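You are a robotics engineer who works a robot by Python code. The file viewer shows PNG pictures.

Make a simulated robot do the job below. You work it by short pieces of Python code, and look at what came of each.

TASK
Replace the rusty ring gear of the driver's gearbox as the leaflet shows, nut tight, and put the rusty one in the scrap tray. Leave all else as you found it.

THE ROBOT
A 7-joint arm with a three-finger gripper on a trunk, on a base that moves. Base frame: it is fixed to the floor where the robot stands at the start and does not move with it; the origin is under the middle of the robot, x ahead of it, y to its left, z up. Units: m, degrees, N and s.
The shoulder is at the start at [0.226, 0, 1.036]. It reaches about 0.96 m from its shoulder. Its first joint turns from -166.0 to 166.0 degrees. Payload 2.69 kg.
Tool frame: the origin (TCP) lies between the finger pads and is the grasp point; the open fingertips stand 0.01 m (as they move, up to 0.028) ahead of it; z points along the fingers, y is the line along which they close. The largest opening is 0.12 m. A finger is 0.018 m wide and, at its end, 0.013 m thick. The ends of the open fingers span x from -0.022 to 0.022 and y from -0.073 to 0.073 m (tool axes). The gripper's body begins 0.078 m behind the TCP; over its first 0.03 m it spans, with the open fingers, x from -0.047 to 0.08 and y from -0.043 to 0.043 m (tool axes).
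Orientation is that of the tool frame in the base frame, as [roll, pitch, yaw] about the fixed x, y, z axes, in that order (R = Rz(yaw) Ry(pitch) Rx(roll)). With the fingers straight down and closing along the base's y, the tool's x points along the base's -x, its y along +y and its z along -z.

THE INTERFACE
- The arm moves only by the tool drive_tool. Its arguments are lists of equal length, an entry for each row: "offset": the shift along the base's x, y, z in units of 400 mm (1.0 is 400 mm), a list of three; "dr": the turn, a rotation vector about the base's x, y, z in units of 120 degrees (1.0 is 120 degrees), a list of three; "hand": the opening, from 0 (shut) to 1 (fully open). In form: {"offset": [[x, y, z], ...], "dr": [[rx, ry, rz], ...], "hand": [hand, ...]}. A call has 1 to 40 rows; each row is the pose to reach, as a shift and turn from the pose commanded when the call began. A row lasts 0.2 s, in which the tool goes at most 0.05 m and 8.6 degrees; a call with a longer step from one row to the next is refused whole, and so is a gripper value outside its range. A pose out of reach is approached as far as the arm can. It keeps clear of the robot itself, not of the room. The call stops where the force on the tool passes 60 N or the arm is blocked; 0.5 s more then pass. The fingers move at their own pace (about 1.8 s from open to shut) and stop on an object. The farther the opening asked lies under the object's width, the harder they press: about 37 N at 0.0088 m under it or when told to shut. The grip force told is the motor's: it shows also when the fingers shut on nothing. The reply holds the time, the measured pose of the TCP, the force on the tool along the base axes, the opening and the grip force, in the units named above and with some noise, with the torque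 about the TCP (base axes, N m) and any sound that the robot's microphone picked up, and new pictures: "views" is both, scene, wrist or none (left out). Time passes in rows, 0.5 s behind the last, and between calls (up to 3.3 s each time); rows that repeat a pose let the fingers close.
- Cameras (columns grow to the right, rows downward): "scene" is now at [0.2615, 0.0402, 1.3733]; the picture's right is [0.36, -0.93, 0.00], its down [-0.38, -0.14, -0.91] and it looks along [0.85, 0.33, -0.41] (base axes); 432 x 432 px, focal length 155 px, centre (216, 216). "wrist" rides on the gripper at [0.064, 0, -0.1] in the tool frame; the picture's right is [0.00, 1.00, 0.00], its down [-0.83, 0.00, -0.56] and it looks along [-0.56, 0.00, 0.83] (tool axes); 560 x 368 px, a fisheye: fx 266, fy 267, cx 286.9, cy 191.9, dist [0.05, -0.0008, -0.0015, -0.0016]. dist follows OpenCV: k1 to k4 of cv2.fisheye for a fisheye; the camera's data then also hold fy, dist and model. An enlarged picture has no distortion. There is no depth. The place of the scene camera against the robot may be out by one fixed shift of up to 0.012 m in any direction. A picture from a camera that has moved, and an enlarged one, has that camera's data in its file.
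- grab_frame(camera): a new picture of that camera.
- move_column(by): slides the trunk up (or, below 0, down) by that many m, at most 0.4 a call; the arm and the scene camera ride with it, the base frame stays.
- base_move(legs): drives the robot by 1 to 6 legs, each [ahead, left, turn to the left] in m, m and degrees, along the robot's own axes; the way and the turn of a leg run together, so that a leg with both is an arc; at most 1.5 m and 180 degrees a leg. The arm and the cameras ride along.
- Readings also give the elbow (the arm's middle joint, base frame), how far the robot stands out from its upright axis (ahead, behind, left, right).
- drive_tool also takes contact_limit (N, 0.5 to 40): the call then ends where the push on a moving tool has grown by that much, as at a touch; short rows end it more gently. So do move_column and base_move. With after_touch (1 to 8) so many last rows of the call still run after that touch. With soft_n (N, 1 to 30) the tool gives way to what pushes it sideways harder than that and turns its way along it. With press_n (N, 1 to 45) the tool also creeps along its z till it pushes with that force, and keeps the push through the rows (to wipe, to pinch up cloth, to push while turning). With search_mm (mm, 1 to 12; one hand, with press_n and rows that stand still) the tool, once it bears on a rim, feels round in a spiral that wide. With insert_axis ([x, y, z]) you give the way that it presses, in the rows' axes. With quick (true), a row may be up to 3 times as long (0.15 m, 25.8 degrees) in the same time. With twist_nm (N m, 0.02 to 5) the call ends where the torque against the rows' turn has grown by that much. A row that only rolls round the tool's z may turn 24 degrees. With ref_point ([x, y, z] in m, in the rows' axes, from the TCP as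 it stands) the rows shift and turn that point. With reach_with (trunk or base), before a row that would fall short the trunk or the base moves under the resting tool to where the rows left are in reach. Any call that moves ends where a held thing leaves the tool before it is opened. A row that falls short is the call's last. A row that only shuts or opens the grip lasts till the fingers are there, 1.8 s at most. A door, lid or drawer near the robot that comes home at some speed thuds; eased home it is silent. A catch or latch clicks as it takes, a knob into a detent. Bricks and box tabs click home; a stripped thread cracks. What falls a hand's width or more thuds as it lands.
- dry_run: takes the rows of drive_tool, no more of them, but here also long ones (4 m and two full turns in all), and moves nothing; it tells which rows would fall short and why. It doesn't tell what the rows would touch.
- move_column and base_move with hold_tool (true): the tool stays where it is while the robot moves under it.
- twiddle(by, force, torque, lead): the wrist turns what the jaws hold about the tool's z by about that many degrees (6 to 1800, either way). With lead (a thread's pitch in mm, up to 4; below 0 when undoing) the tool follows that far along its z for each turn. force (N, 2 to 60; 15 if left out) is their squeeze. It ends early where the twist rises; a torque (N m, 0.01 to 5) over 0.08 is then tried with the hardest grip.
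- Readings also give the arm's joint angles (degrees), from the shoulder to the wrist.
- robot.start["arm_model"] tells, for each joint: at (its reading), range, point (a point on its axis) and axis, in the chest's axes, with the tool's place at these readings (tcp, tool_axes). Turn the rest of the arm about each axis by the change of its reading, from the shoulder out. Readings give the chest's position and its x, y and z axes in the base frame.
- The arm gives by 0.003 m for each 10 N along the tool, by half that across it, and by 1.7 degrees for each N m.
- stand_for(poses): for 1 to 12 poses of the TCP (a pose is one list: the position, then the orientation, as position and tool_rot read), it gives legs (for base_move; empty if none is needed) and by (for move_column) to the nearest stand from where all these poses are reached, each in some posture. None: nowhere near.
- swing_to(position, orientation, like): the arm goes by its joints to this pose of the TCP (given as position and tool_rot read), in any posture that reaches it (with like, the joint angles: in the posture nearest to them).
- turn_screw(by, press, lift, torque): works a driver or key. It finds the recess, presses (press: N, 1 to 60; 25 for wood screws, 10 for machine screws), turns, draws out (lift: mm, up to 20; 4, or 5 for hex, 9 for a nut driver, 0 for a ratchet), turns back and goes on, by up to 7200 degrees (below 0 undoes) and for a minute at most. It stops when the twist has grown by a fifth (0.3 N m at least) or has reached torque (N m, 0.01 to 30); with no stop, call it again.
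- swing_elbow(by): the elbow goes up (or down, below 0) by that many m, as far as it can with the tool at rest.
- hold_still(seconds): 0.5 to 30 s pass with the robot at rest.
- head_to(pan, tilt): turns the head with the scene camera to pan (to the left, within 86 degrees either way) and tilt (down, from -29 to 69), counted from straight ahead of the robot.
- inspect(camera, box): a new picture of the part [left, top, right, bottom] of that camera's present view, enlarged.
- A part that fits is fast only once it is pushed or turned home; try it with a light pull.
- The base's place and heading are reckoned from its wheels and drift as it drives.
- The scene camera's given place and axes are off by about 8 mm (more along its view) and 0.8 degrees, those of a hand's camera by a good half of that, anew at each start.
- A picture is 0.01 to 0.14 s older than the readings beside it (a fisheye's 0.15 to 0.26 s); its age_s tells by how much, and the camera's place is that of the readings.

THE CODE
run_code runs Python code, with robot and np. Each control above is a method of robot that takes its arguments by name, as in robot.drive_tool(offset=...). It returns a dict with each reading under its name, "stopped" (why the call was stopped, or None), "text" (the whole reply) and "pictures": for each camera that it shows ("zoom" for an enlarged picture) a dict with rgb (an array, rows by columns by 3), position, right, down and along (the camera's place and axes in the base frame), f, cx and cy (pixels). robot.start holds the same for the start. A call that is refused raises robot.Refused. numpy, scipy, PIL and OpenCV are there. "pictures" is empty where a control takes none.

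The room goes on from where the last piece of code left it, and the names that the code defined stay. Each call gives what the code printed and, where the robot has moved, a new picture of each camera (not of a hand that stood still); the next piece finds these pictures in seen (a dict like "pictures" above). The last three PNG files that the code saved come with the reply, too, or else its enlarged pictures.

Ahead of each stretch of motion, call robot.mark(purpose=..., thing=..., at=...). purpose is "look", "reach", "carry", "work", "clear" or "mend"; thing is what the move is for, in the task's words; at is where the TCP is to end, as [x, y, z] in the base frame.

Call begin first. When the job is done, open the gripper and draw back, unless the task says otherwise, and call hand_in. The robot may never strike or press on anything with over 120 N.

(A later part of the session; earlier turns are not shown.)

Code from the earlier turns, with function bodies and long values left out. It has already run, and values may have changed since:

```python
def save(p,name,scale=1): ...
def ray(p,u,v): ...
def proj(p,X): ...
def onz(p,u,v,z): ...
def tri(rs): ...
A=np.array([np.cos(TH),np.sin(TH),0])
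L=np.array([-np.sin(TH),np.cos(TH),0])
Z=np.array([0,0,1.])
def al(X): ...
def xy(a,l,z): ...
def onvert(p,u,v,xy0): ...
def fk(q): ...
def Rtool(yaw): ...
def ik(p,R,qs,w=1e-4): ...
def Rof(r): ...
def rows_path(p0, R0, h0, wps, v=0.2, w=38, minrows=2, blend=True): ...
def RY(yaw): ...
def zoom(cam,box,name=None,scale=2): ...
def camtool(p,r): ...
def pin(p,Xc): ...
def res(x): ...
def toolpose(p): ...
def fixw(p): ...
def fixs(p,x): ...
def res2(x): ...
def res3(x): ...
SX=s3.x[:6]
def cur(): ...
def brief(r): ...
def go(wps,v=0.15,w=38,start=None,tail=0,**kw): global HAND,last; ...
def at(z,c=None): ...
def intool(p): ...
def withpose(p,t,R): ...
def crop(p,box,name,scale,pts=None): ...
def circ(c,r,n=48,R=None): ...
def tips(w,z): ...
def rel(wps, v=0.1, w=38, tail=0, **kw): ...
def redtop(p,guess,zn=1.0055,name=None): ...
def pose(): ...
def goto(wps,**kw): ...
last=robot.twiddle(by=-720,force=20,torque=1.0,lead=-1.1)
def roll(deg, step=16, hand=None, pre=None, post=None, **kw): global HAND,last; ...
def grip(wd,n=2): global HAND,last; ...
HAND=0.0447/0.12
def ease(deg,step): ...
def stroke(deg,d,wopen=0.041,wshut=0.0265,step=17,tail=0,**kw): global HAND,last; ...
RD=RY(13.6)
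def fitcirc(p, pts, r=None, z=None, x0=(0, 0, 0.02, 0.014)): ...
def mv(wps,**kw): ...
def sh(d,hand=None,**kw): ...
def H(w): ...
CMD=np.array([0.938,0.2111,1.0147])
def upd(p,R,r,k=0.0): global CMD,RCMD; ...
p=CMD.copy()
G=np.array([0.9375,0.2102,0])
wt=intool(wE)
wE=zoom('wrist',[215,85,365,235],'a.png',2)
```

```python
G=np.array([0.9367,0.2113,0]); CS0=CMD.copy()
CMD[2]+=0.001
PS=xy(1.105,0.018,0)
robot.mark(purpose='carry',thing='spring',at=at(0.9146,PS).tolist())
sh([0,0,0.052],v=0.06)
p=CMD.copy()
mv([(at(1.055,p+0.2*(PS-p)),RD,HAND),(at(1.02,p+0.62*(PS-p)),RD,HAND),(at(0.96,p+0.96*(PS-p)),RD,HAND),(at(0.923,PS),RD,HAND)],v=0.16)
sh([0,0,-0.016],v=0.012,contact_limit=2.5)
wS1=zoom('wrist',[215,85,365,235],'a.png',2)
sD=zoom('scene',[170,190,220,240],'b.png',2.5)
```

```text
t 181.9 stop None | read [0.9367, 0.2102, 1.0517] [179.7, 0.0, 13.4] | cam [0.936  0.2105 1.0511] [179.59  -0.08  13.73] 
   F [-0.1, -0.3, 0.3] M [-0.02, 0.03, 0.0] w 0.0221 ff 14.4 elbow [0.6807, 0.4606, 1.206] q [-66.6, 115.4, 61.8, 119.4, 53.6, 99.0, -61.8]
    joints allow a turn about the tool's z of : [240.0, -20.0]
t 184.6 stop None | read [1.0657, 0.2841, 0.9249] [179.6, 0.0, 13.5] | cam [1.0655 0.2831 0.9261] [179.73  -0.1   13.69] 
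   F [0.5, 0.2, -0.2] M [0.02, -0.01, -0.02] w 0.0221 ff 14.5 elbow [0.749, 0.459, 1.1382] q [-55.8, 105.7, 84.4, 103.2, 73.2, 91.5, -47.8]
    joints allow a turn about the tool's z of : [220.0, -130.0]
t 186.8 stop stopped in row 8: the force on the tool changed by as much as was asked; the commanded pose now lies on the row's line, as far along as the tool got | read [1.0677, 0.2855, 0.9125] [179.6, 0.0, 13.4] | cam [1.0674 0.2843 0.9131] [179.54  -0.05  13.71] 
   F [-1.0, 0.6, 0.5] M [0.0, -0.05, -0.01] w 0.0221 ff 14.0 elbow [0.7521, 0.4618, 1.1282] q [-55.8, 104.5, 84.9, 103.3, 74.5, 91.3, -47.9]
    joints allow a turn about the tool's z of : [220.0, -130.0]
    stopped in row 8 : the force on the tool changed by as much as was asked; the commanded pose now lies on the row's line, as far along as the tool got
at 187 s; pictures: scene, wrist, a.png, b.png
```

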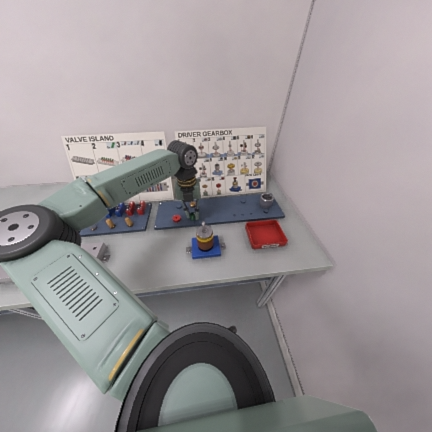

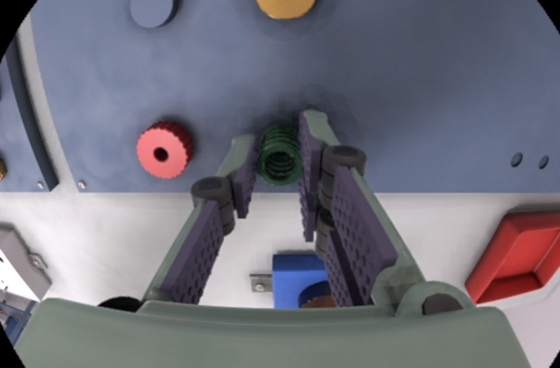

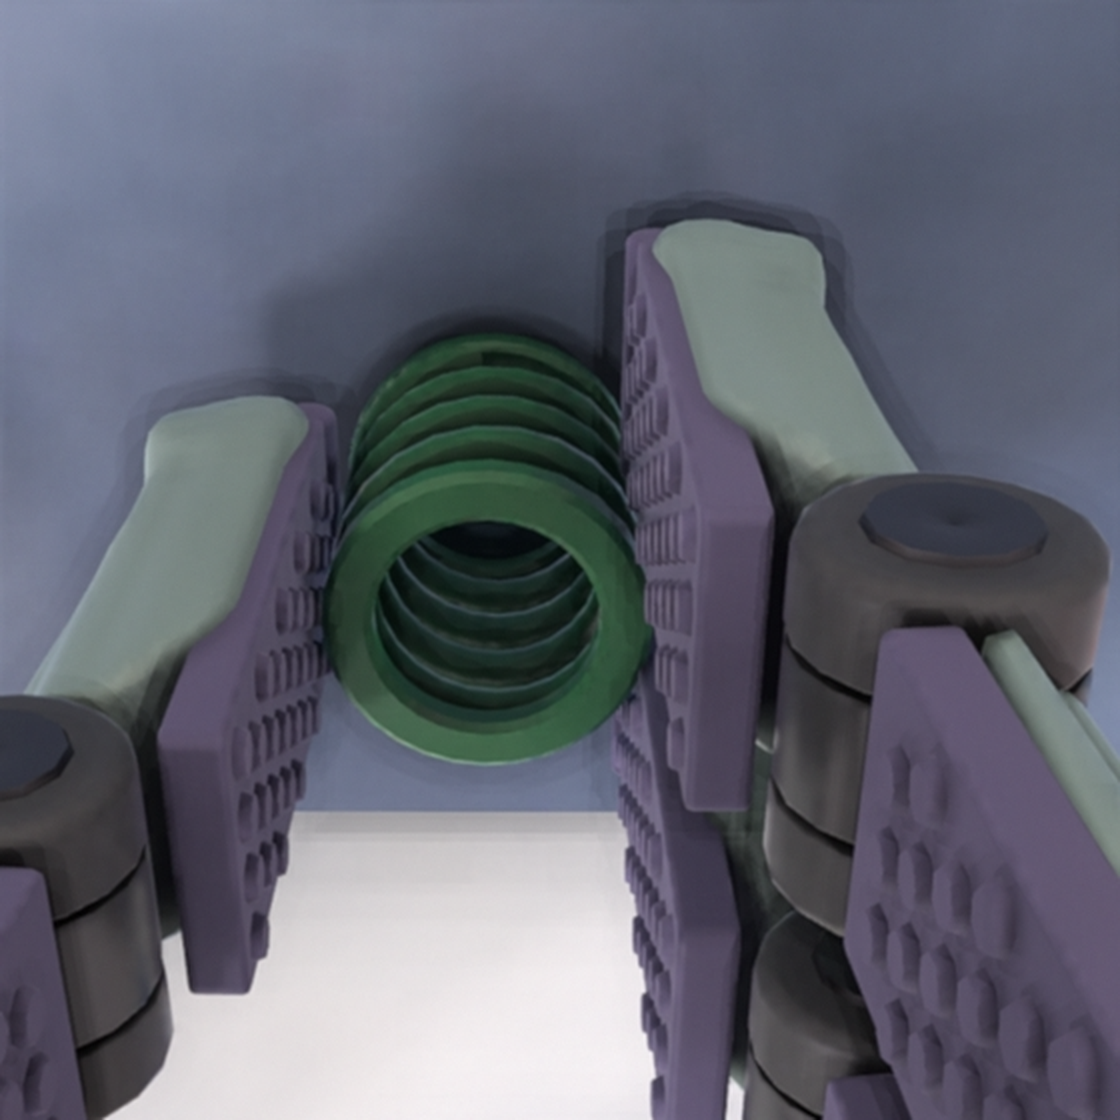

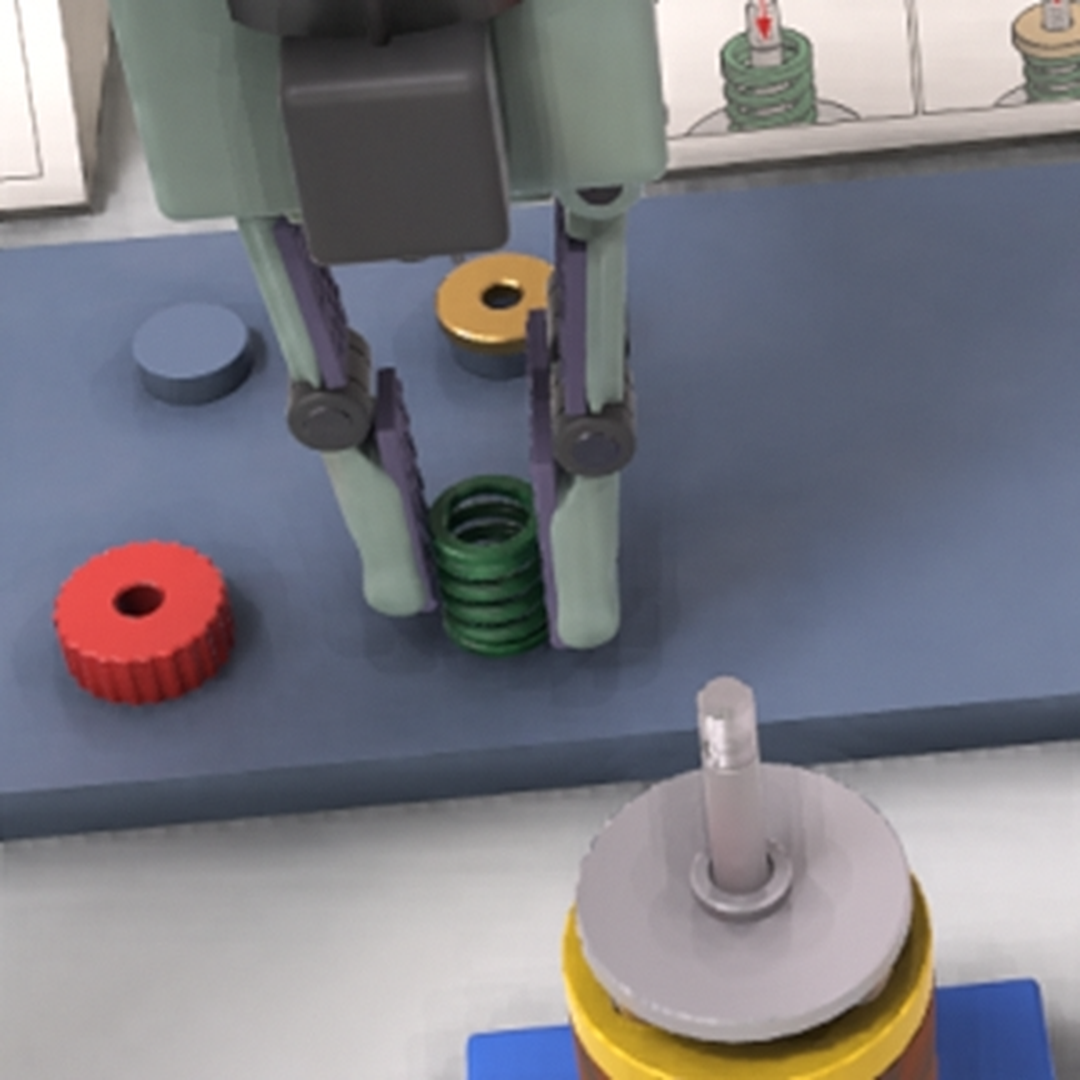

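```python
robot.mark(purpose='clear',thing='spring',at=at(0.95,CMD).tolist())
grip(0.034,n=1); PS=CMD.copy(); RSplace=dict(last)
wSrel=zoom('wrist',[215,85,365,235],'c.png',1)
p=CMD.copy()
robot.mark(purpose='reach',thing='pressure plate',at=at(0.982).tolist())
mv([(at(0.955,p),RD,HAND),(at(1.025,p+0.35*(G-p)),RD,H(0.05)),(at(1.048,p+0.8*(G-p)),RD,H(0.062)),(at(1.036),RD,H(0.062)),(at(0.983),RD,H(0.062))],v=0.15,tail=2)
wE=zoom('wrist',[200,70,380,250],'a.png',2)
sD=zoom('scene',[180,205,230,255],'b.png',2.5)
```

```text
t 187.3 stop None | read [1.0673, 0.2862, 0.9133] [179.6, 0.0, 13.4] | cam [1.067  0.2858 0.9142] [179.64  -0.07  13.72] 
   F [0.6, 0.1, 0.2] M [0.0, 0.0, 0.0] w 0.034 ff 0.1 elbow [0.7521, 0.4618, 1.1282] q [-55.8, 104.6, 84.8, 103.3, 74.4, 91.3, -47.8]
    mean force : [0.23, 0.09, -0.01]
    joints allow a turn about the tool's z of : [220.0, -130.0]
t 190.2 stop None | read [0.9384, 0.2121, 0.9843] [179.7, 0.1, 13.4] | cam [0.9358 0.2115 0.985 ] [179.84   0.07  13.58] 
   F [0.1, -0.2, -0.4] M [-0.01, 0.04, -0.03] w 0.0617 ff 0.0 elbow [0.6832, 0.4661, 1.1808] q [-66.6, 111.6, 68.9, 125.9, 60.1, 93.1, -63.6]
    mean force : [0.53, 0.06, -0.18]
    joints allow a turn about the tool's z of : [240.0, -40.0]
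at 190 s; pictures: scene, wrist, c.png, a.png, b.png
```

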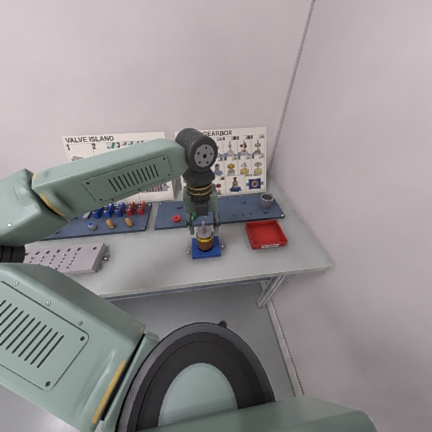

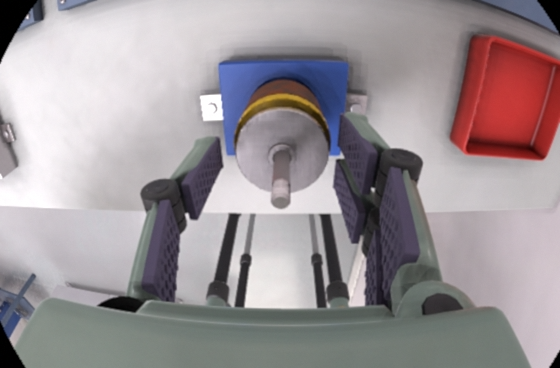

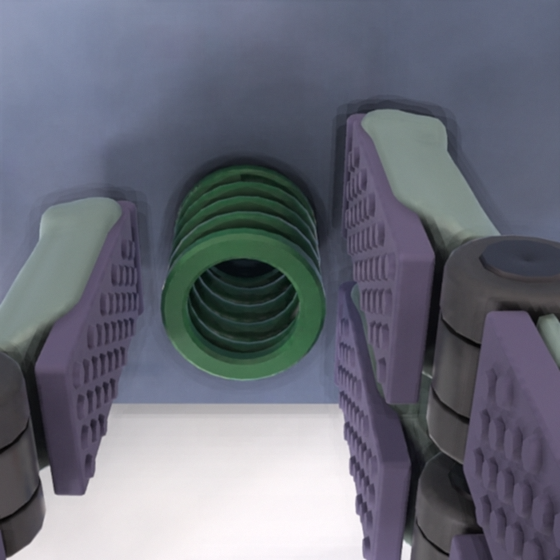

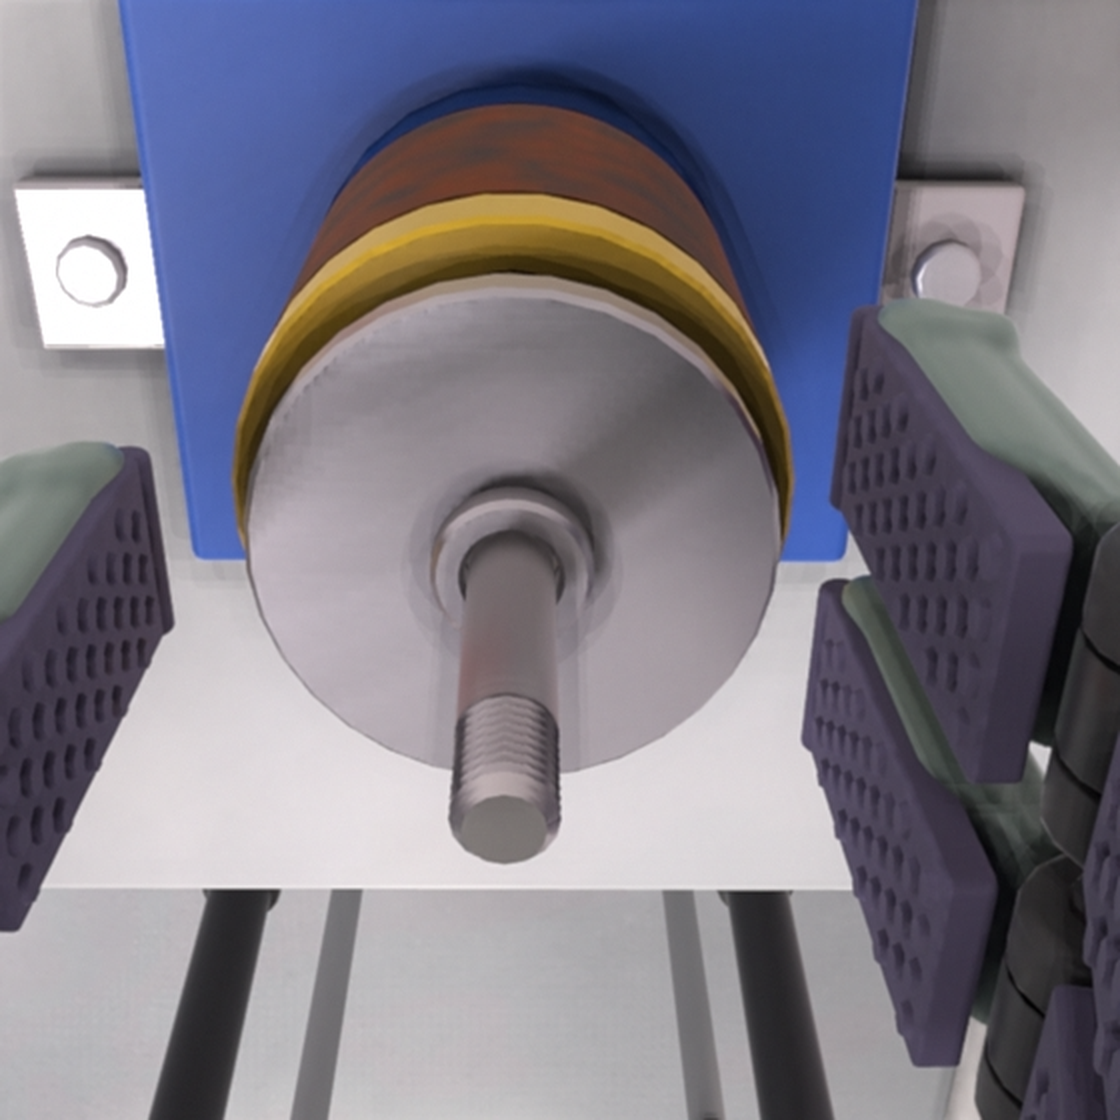

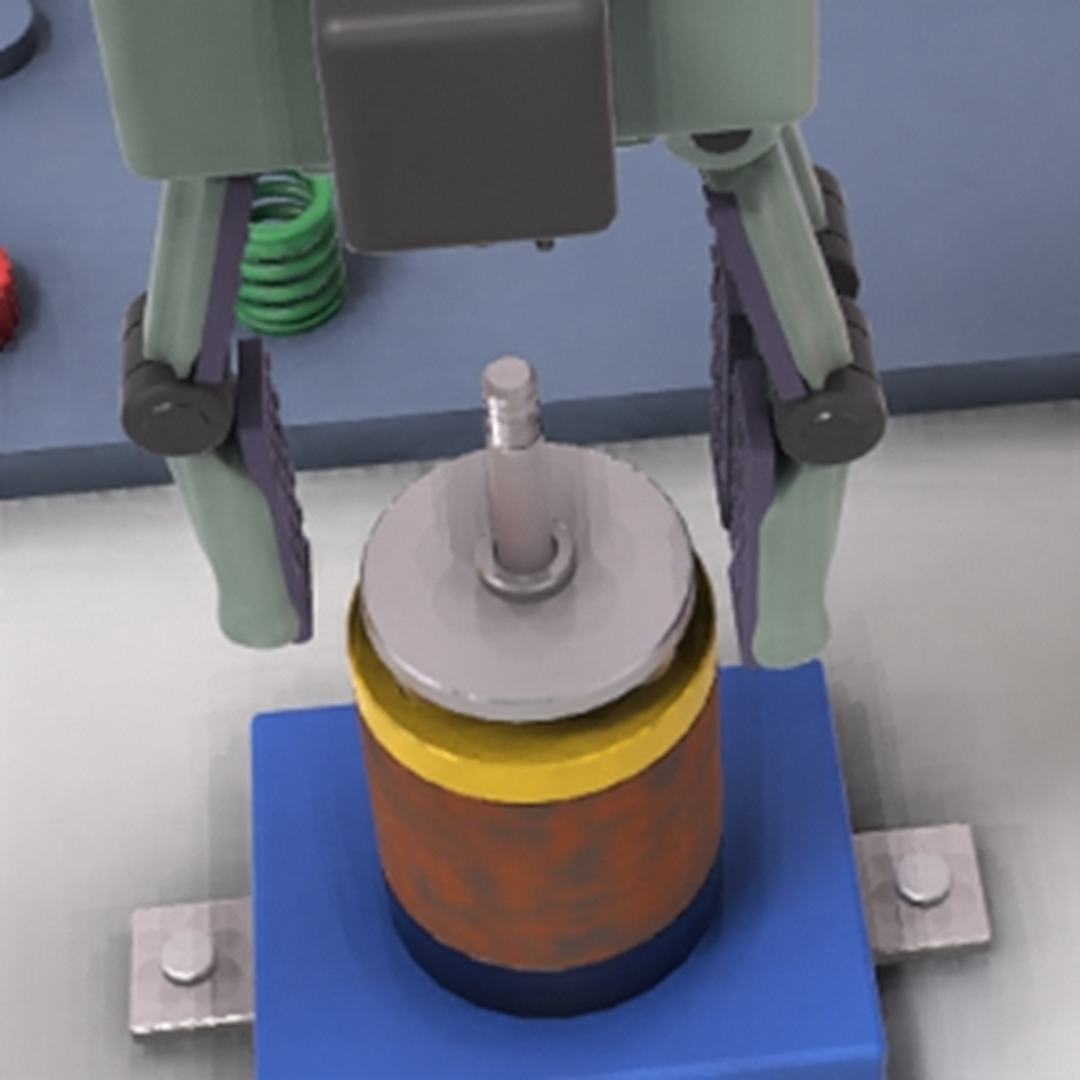

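```python
wt=intool(wE); wP0=wE
pts=np.array([(247,540),(780,535),(515,287),(330,712),(690,720),(420,762),(600,766)])/2
for z in [0.022,0.024,0.026]:
    print(z,fitcirc(wt,pts,z=z,x0=(0,0,0.02,0.024)),onz(wt,503/2,830/2,z-0.0416))
q=fixs(sD,SX); Gs=np.array([0.937,0.2099,0])
for zt in [0.982,0.984]:
    print(zt,proj(q,np.array([0.937,0.2105,zt])+RD.apply(tips(0.0617,0.0257)))*2.5)
print(proj(q,np.array([0.937,0.2099,1.0029]))*2.5)
```

```text
0.022 (array([0.0004, 0.0018, 0.022 , 0.0242]), np.float64(0.13821067317220173)) [-0.      0.0018 -0.0196]
0.024 (array([-0.0006,  0.0018,  0.024 ,  0.0246]), np.float64(0.14043767841607352)) [-0.0015  0.0018 -0.0176]
0.026 (array([-0.0016,  0.0018,  0.026 ,  0.025 ]), np.float64(0.14266471178297352)) [-0.0029  0.0017 -0.0156]
0.982 [[314.1887 563.0942]
 [317.2048 656.3479]
 [717.7925 458.1396]
 [730.7773 546.1296]
 [737.0506 588.6396]
 [751.0255 683.3387]]
0.984 [[312.7736 554.4247]
 [315.7621 647.7275]
 [717.5327 449.4209]
 [730.5478 537.4424]
 [736.8364 579.972 ]
 [750.8468 674.7249]]
[[509.7736 372.8111]]
at 190 s; pictures: none, as the robot has not moved
```

```python
sh(-0.0015*L-0.0006*A-0.004*Z,H(0.055),v=0.015,contact_limit=4)
grip(0.0445)
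wP1=zoom('wrist',[200,70,380,250],'a.png',2); RP0=dict(last); CP0=CMD.copy()
sD=zoom('scene',[180,205,230,255],'b.png',2.5)
```

```text
t 190.9 stop None | read [0.9363, 0.2089, 0.9805] [179.7, 0.1, 13.4] | cam [0.9355 0.2089 0.9802] [179.9   -0.03  13.64] 
   F [0.0, -0.5, -0.3] M [0.0, 0.0, 0.0] w 0.0548 ff 0.1 elbow [0.6848, 0.471, 1.1812] q [-66.5, 111.5, 69.2, 126.4, 60.4, 92.7, -64.0]
    joints allow a turn about the tool's z of : [240.0, -40.0]
t 191.9 stop None | read [0.9363, 0.2092, 0.9806] [179.8, 0.2, 13.5] | cam [0.9355 0.2091 0.9802] [179.95  -0.02  13.64] 
   F [-0.2, 1.0, 0.0] M [0.03, -0.01, 0.02] w 0.0491 ff 16.5 elbow [0.6848, 0.471, 1.1812] q [-66.5, 111.5, 69.2, 126.4, 60.4, 92.7, -64.0]
    mean force : [-0.06, 0.52, 0.11]
    joints allow a turn about the tool's z of : [240.0, -40.0]
at 192 s; pictures: scene, wrist, a.png, b.png
```

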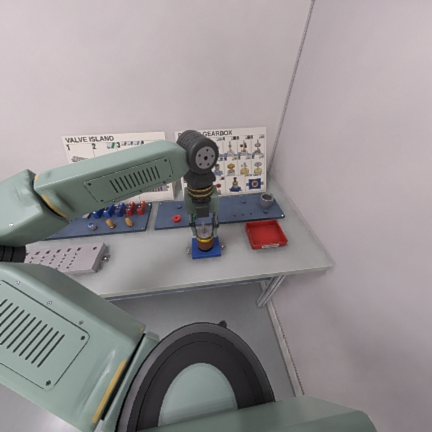

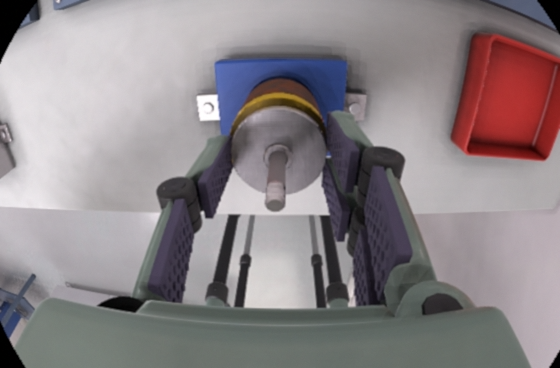

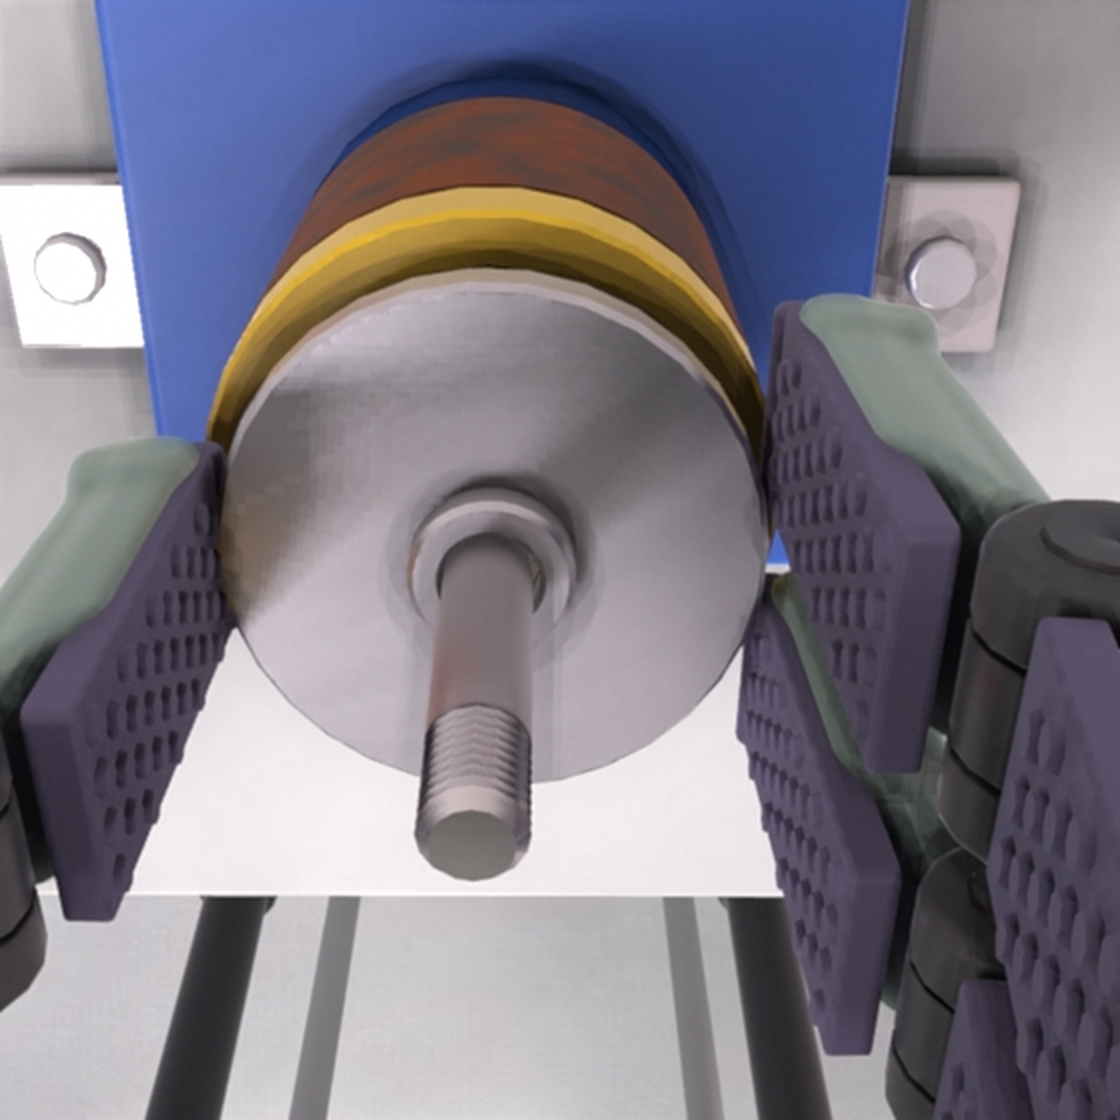

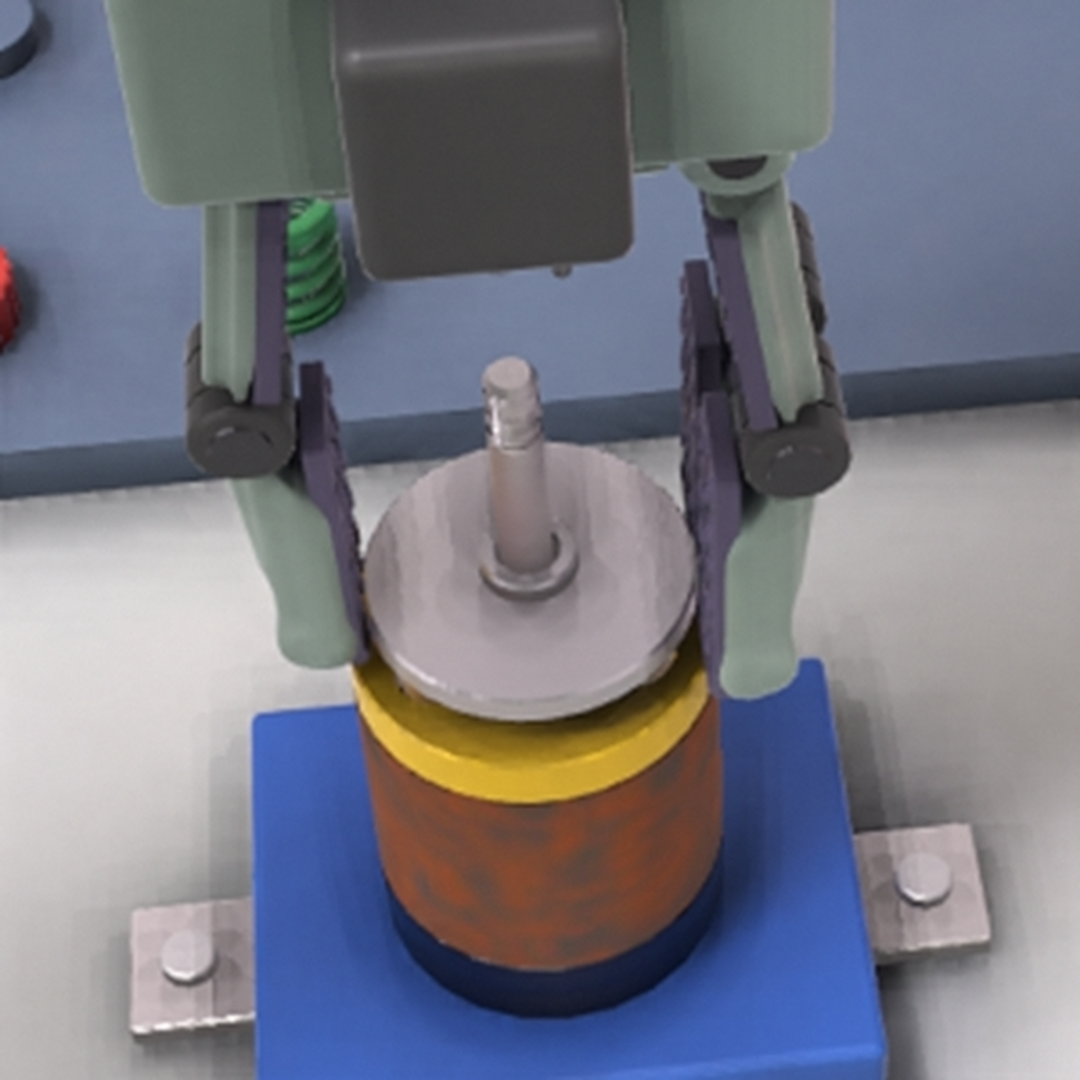

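```python
robot.mark(purpose='carry',thing='pressure plate',at=at(1.037).tolist())
sh(0.0003*L+0.058*Z,v=0.025,contact_limit=8)
wP2=zoom('wrist',[200,50,380,230],'a.png',2); RP2=dict(last); CP2=CMD.copy()
sD=zoom('scene',[180,205,230,255],'b.png',2.5)
```

```text
t 195.1 stop None | read [0.937, 0.2098, 1.0384] [179.8, 0.2, 13.5] | cam [0.9348 0.208  1.038 ] [179.87  -0.02  13.56] 
   F [-0.1, -0.7, -1.4] M [0.03, 0.0, 0.0] w 0.0491 ff 16.5 elbow [0.6828, 0.4546, 1.2034] q [-66.4, 115.0, 63.1, 120.8, 54.5, 97.8, -62.3]
    joints allow a turn about the tool's z of : [240.0, -20.0]
at 195 s; pictures: scene, wrist, a.png, b.png
```

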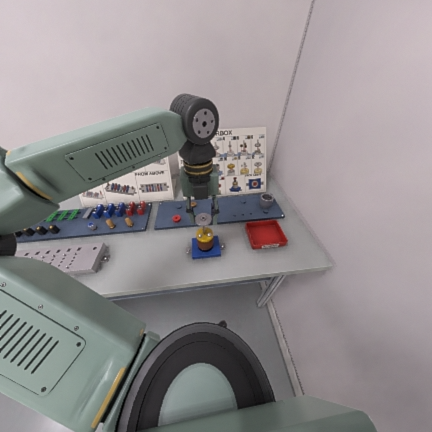

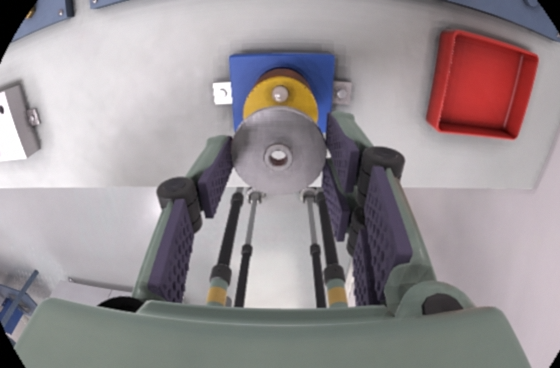

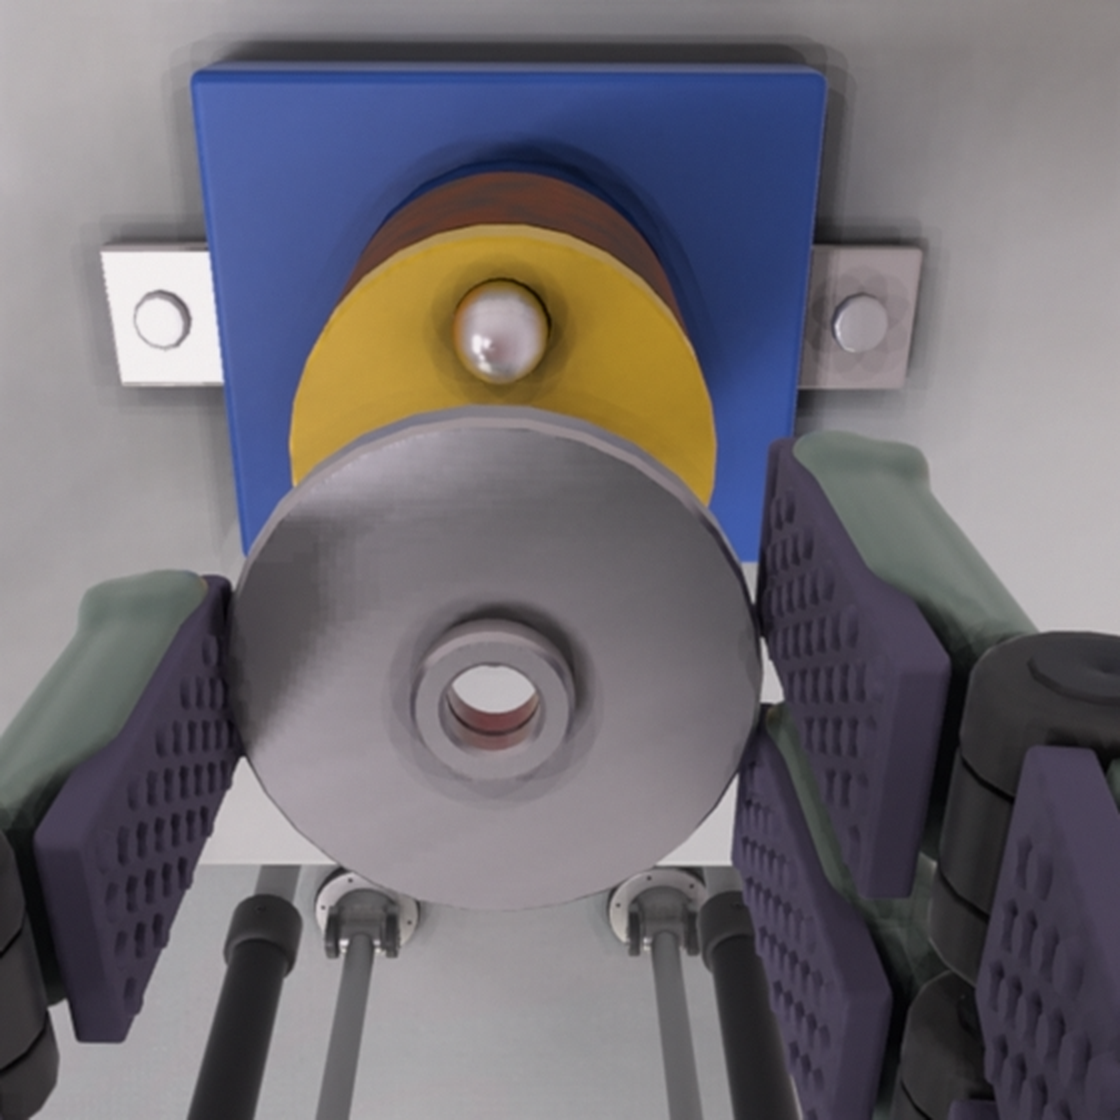

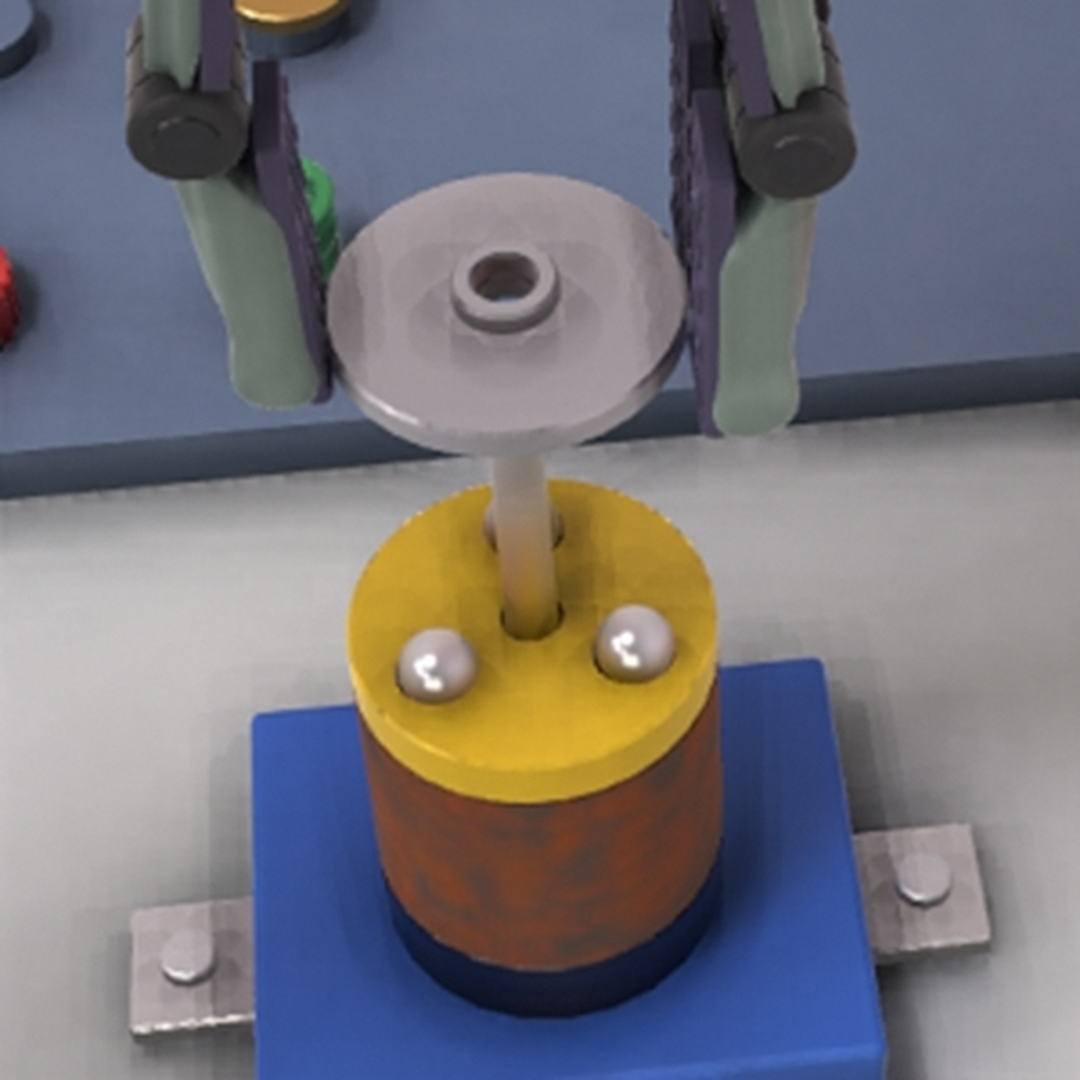

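```python
P3=np.array([1.2005,0.079,0]); p=CMD.copy()
robot.mark(purpose='carry',thing='pressure plate',at=at(0.9065,P3).tolist())
mv([(at(1.043,p+0.18*(P3-p)),RD,HAND),(at(1.0,p+0.65*(P3-p)),RD,HAND),(at(0.95,p+0.96*(P3-p)),RD,HAND),(at(0.92,P3),RD,HAND)],v=0.16,tail=1)
wE=zoom('wrist',[200,50,380,230],'a.png',2)
sD=zoom('scene',[218,178,268,228],'b.png',2.5)
```

```text
t 198.7 stop None | read [1.201, 0.0785, 0.9223] [179.7, 0.1, 13.5] | cam [1.1993 0.079  0.9231] [179.82   0.05  13.65] 
   F [0.3, -0.2, 0.0] M [0.0, 0.01, -0.03] w 0.0491 ff 16.8 elbow [0.9111, 0.3002, 1.134] q [-17.2, 106.3, 92.7, 73.7, 73.4, 92.0, -55.7]
    joints allow a turn about the tool's z of : [230.0, -120.0]
at 199 s; pictures: scene, wrist, a.png, b.png
```

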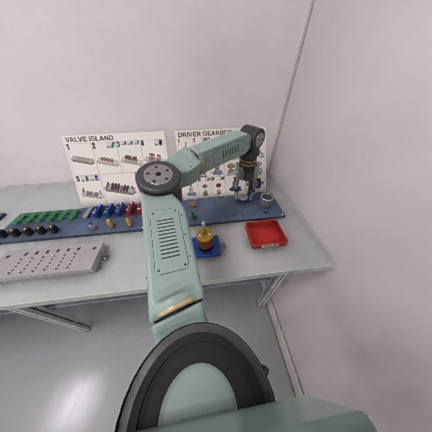

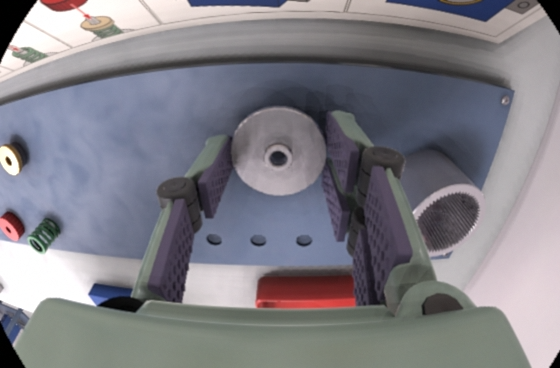

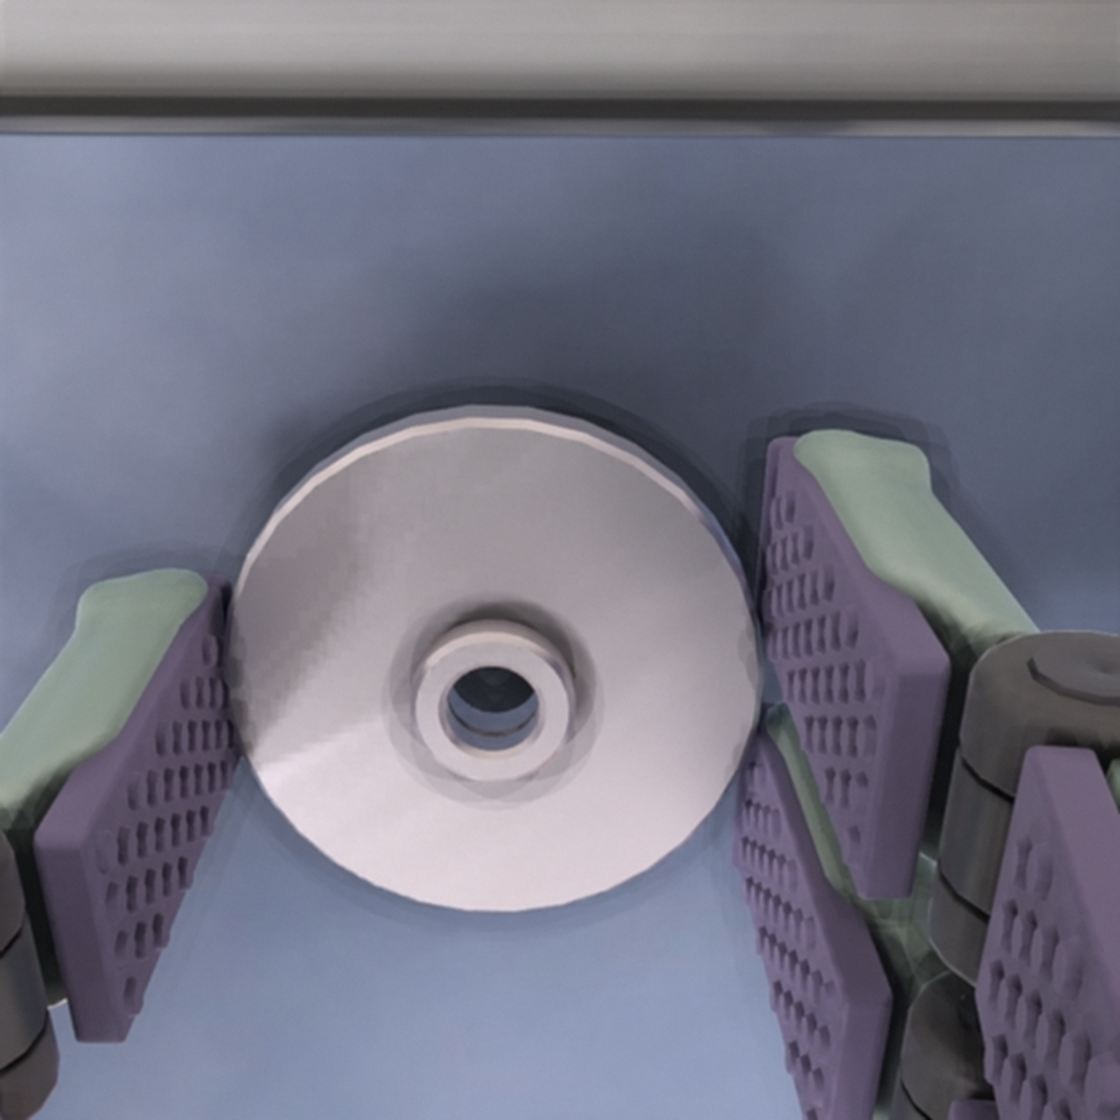

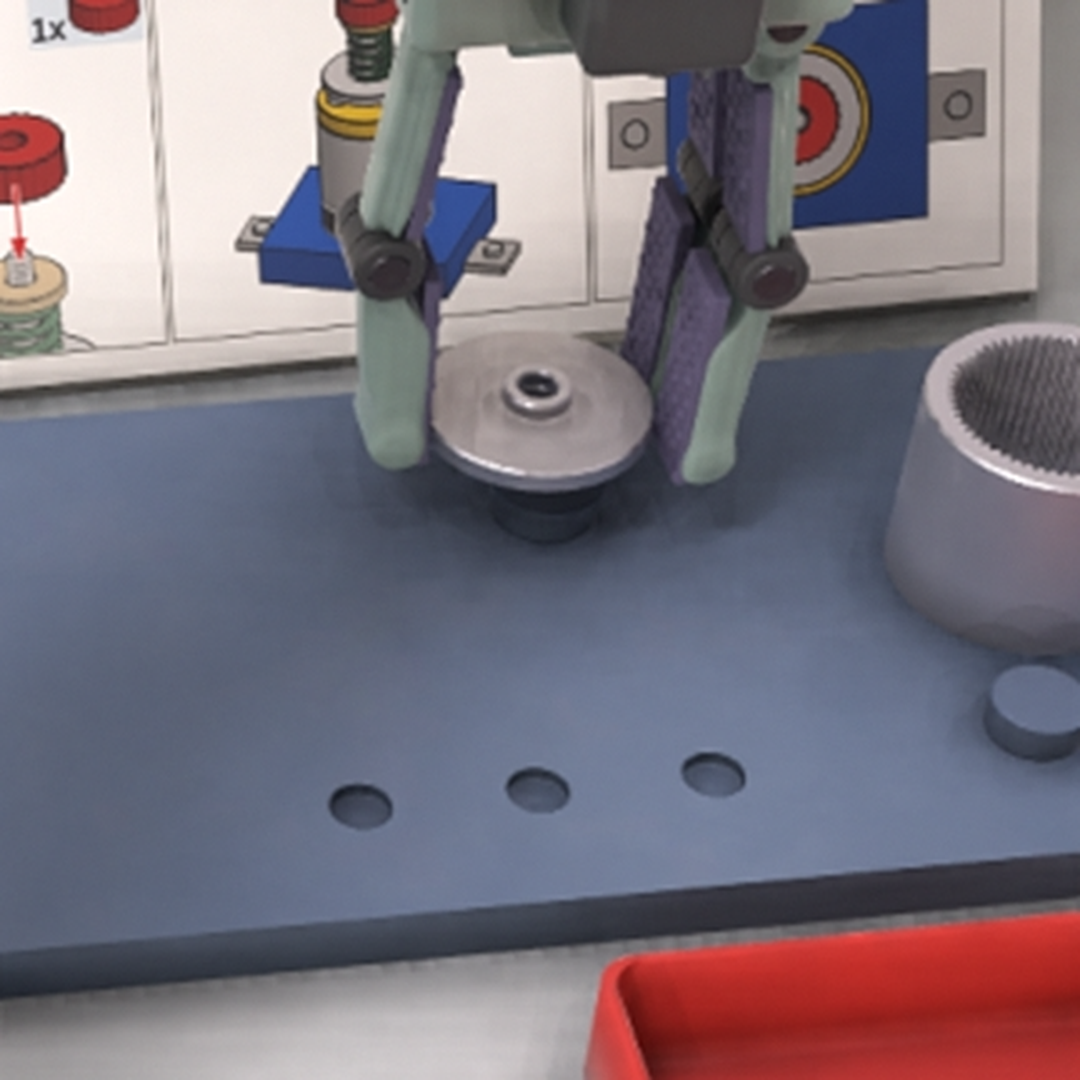

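```python
Wr=intool(seen['wrist'])
for uv,ref in [((213.5,239.5),(1.0969,-0.1567)),((258.5,240.5),(1.097,-0.1923)),((304,240.5),(1.0968,-0.2278))]:
    X=onz(Wr,*uv,0.046); print(X,'ped in tool',X[0]+1.1807-ref[0],X[1]+0.2148+ref[1])
wRing=zoom('wrist',[385,140,505,260],'a.png',2); CRing=CMD.copy()
print(CMD)
```

```text
[-0.0832 -0.0534  0.046 ] ped in tool 0.0006020628084628665 0.004748407927546439
[-0.0831 -0.0176  0.046 ] ped in tool 0.0005685100421708444 0.004902986132643977
[-0.0828  0.0174  0.046 ] ped in tool 0.0010554941344456115 0.004430644314481091
[1.2005 0.079  0.92  ]
at 199 s; pictures: a.png
```

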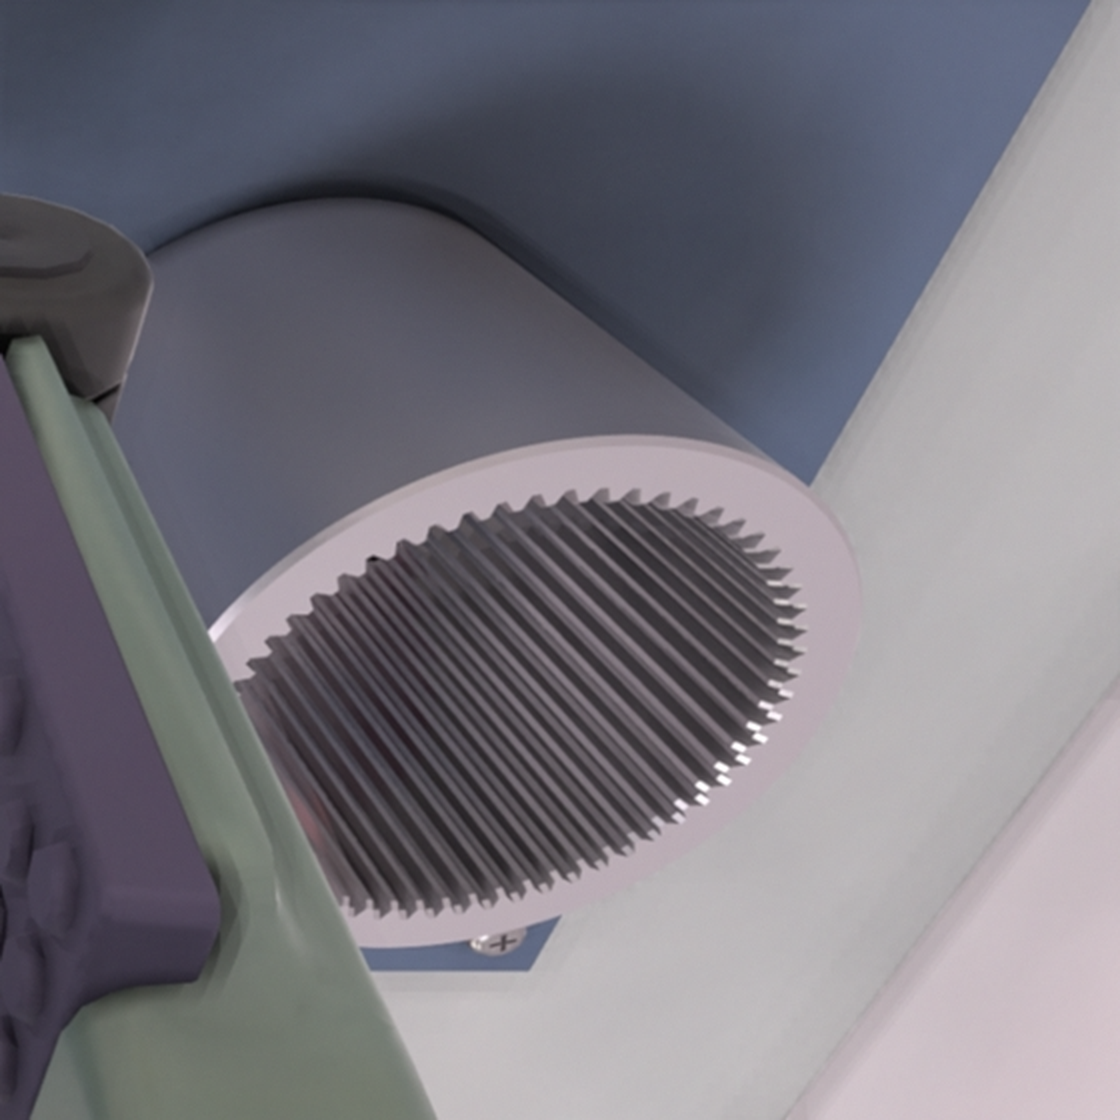

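```python
p=CMD-0.0033*L+0.0006*A
mv([(at(CMD[2]-0.005,p),RD,HAND),(at(0.899,p),RD,HAND)],v=0.014,contact_limit=3)
wP3=zoom('wrist',[200,70,380,250],'a.png',2)
sD=zoom('scene',[218,178,268,228],'b.png',2.5)
```

```text
t 201.0 stop stopped in row 9: the force on the tool changed by as much as was asked; the commanded pose now lies on the row's line, as far along as the tool got | read [1.2018, 0.0756, 0.9072] [179.8, 0.1, 13.5] | cam [1.1999 0.075  0.9059] [179.91   0.01  13.66] 
   F [0.5, -0.5, 0.0] M [-0.02, 0.03, -0.03] w 0.0491 ff 16.6 elbow [0.9167, 0.2979, 1.1298] q [-16.9, 105.2, 93.5, 74.1, 74.3, 90.8, -56.2]
    joints allow a turn about the tool's z of : [230.0, -120.0]
    stopped in row 9 : the force on the tool changed by as much as was asked; the commanded pose now lies on the row's line, as far along as the tool got
at 201 s; pictures: scene, wrist, a.png, b.png
```

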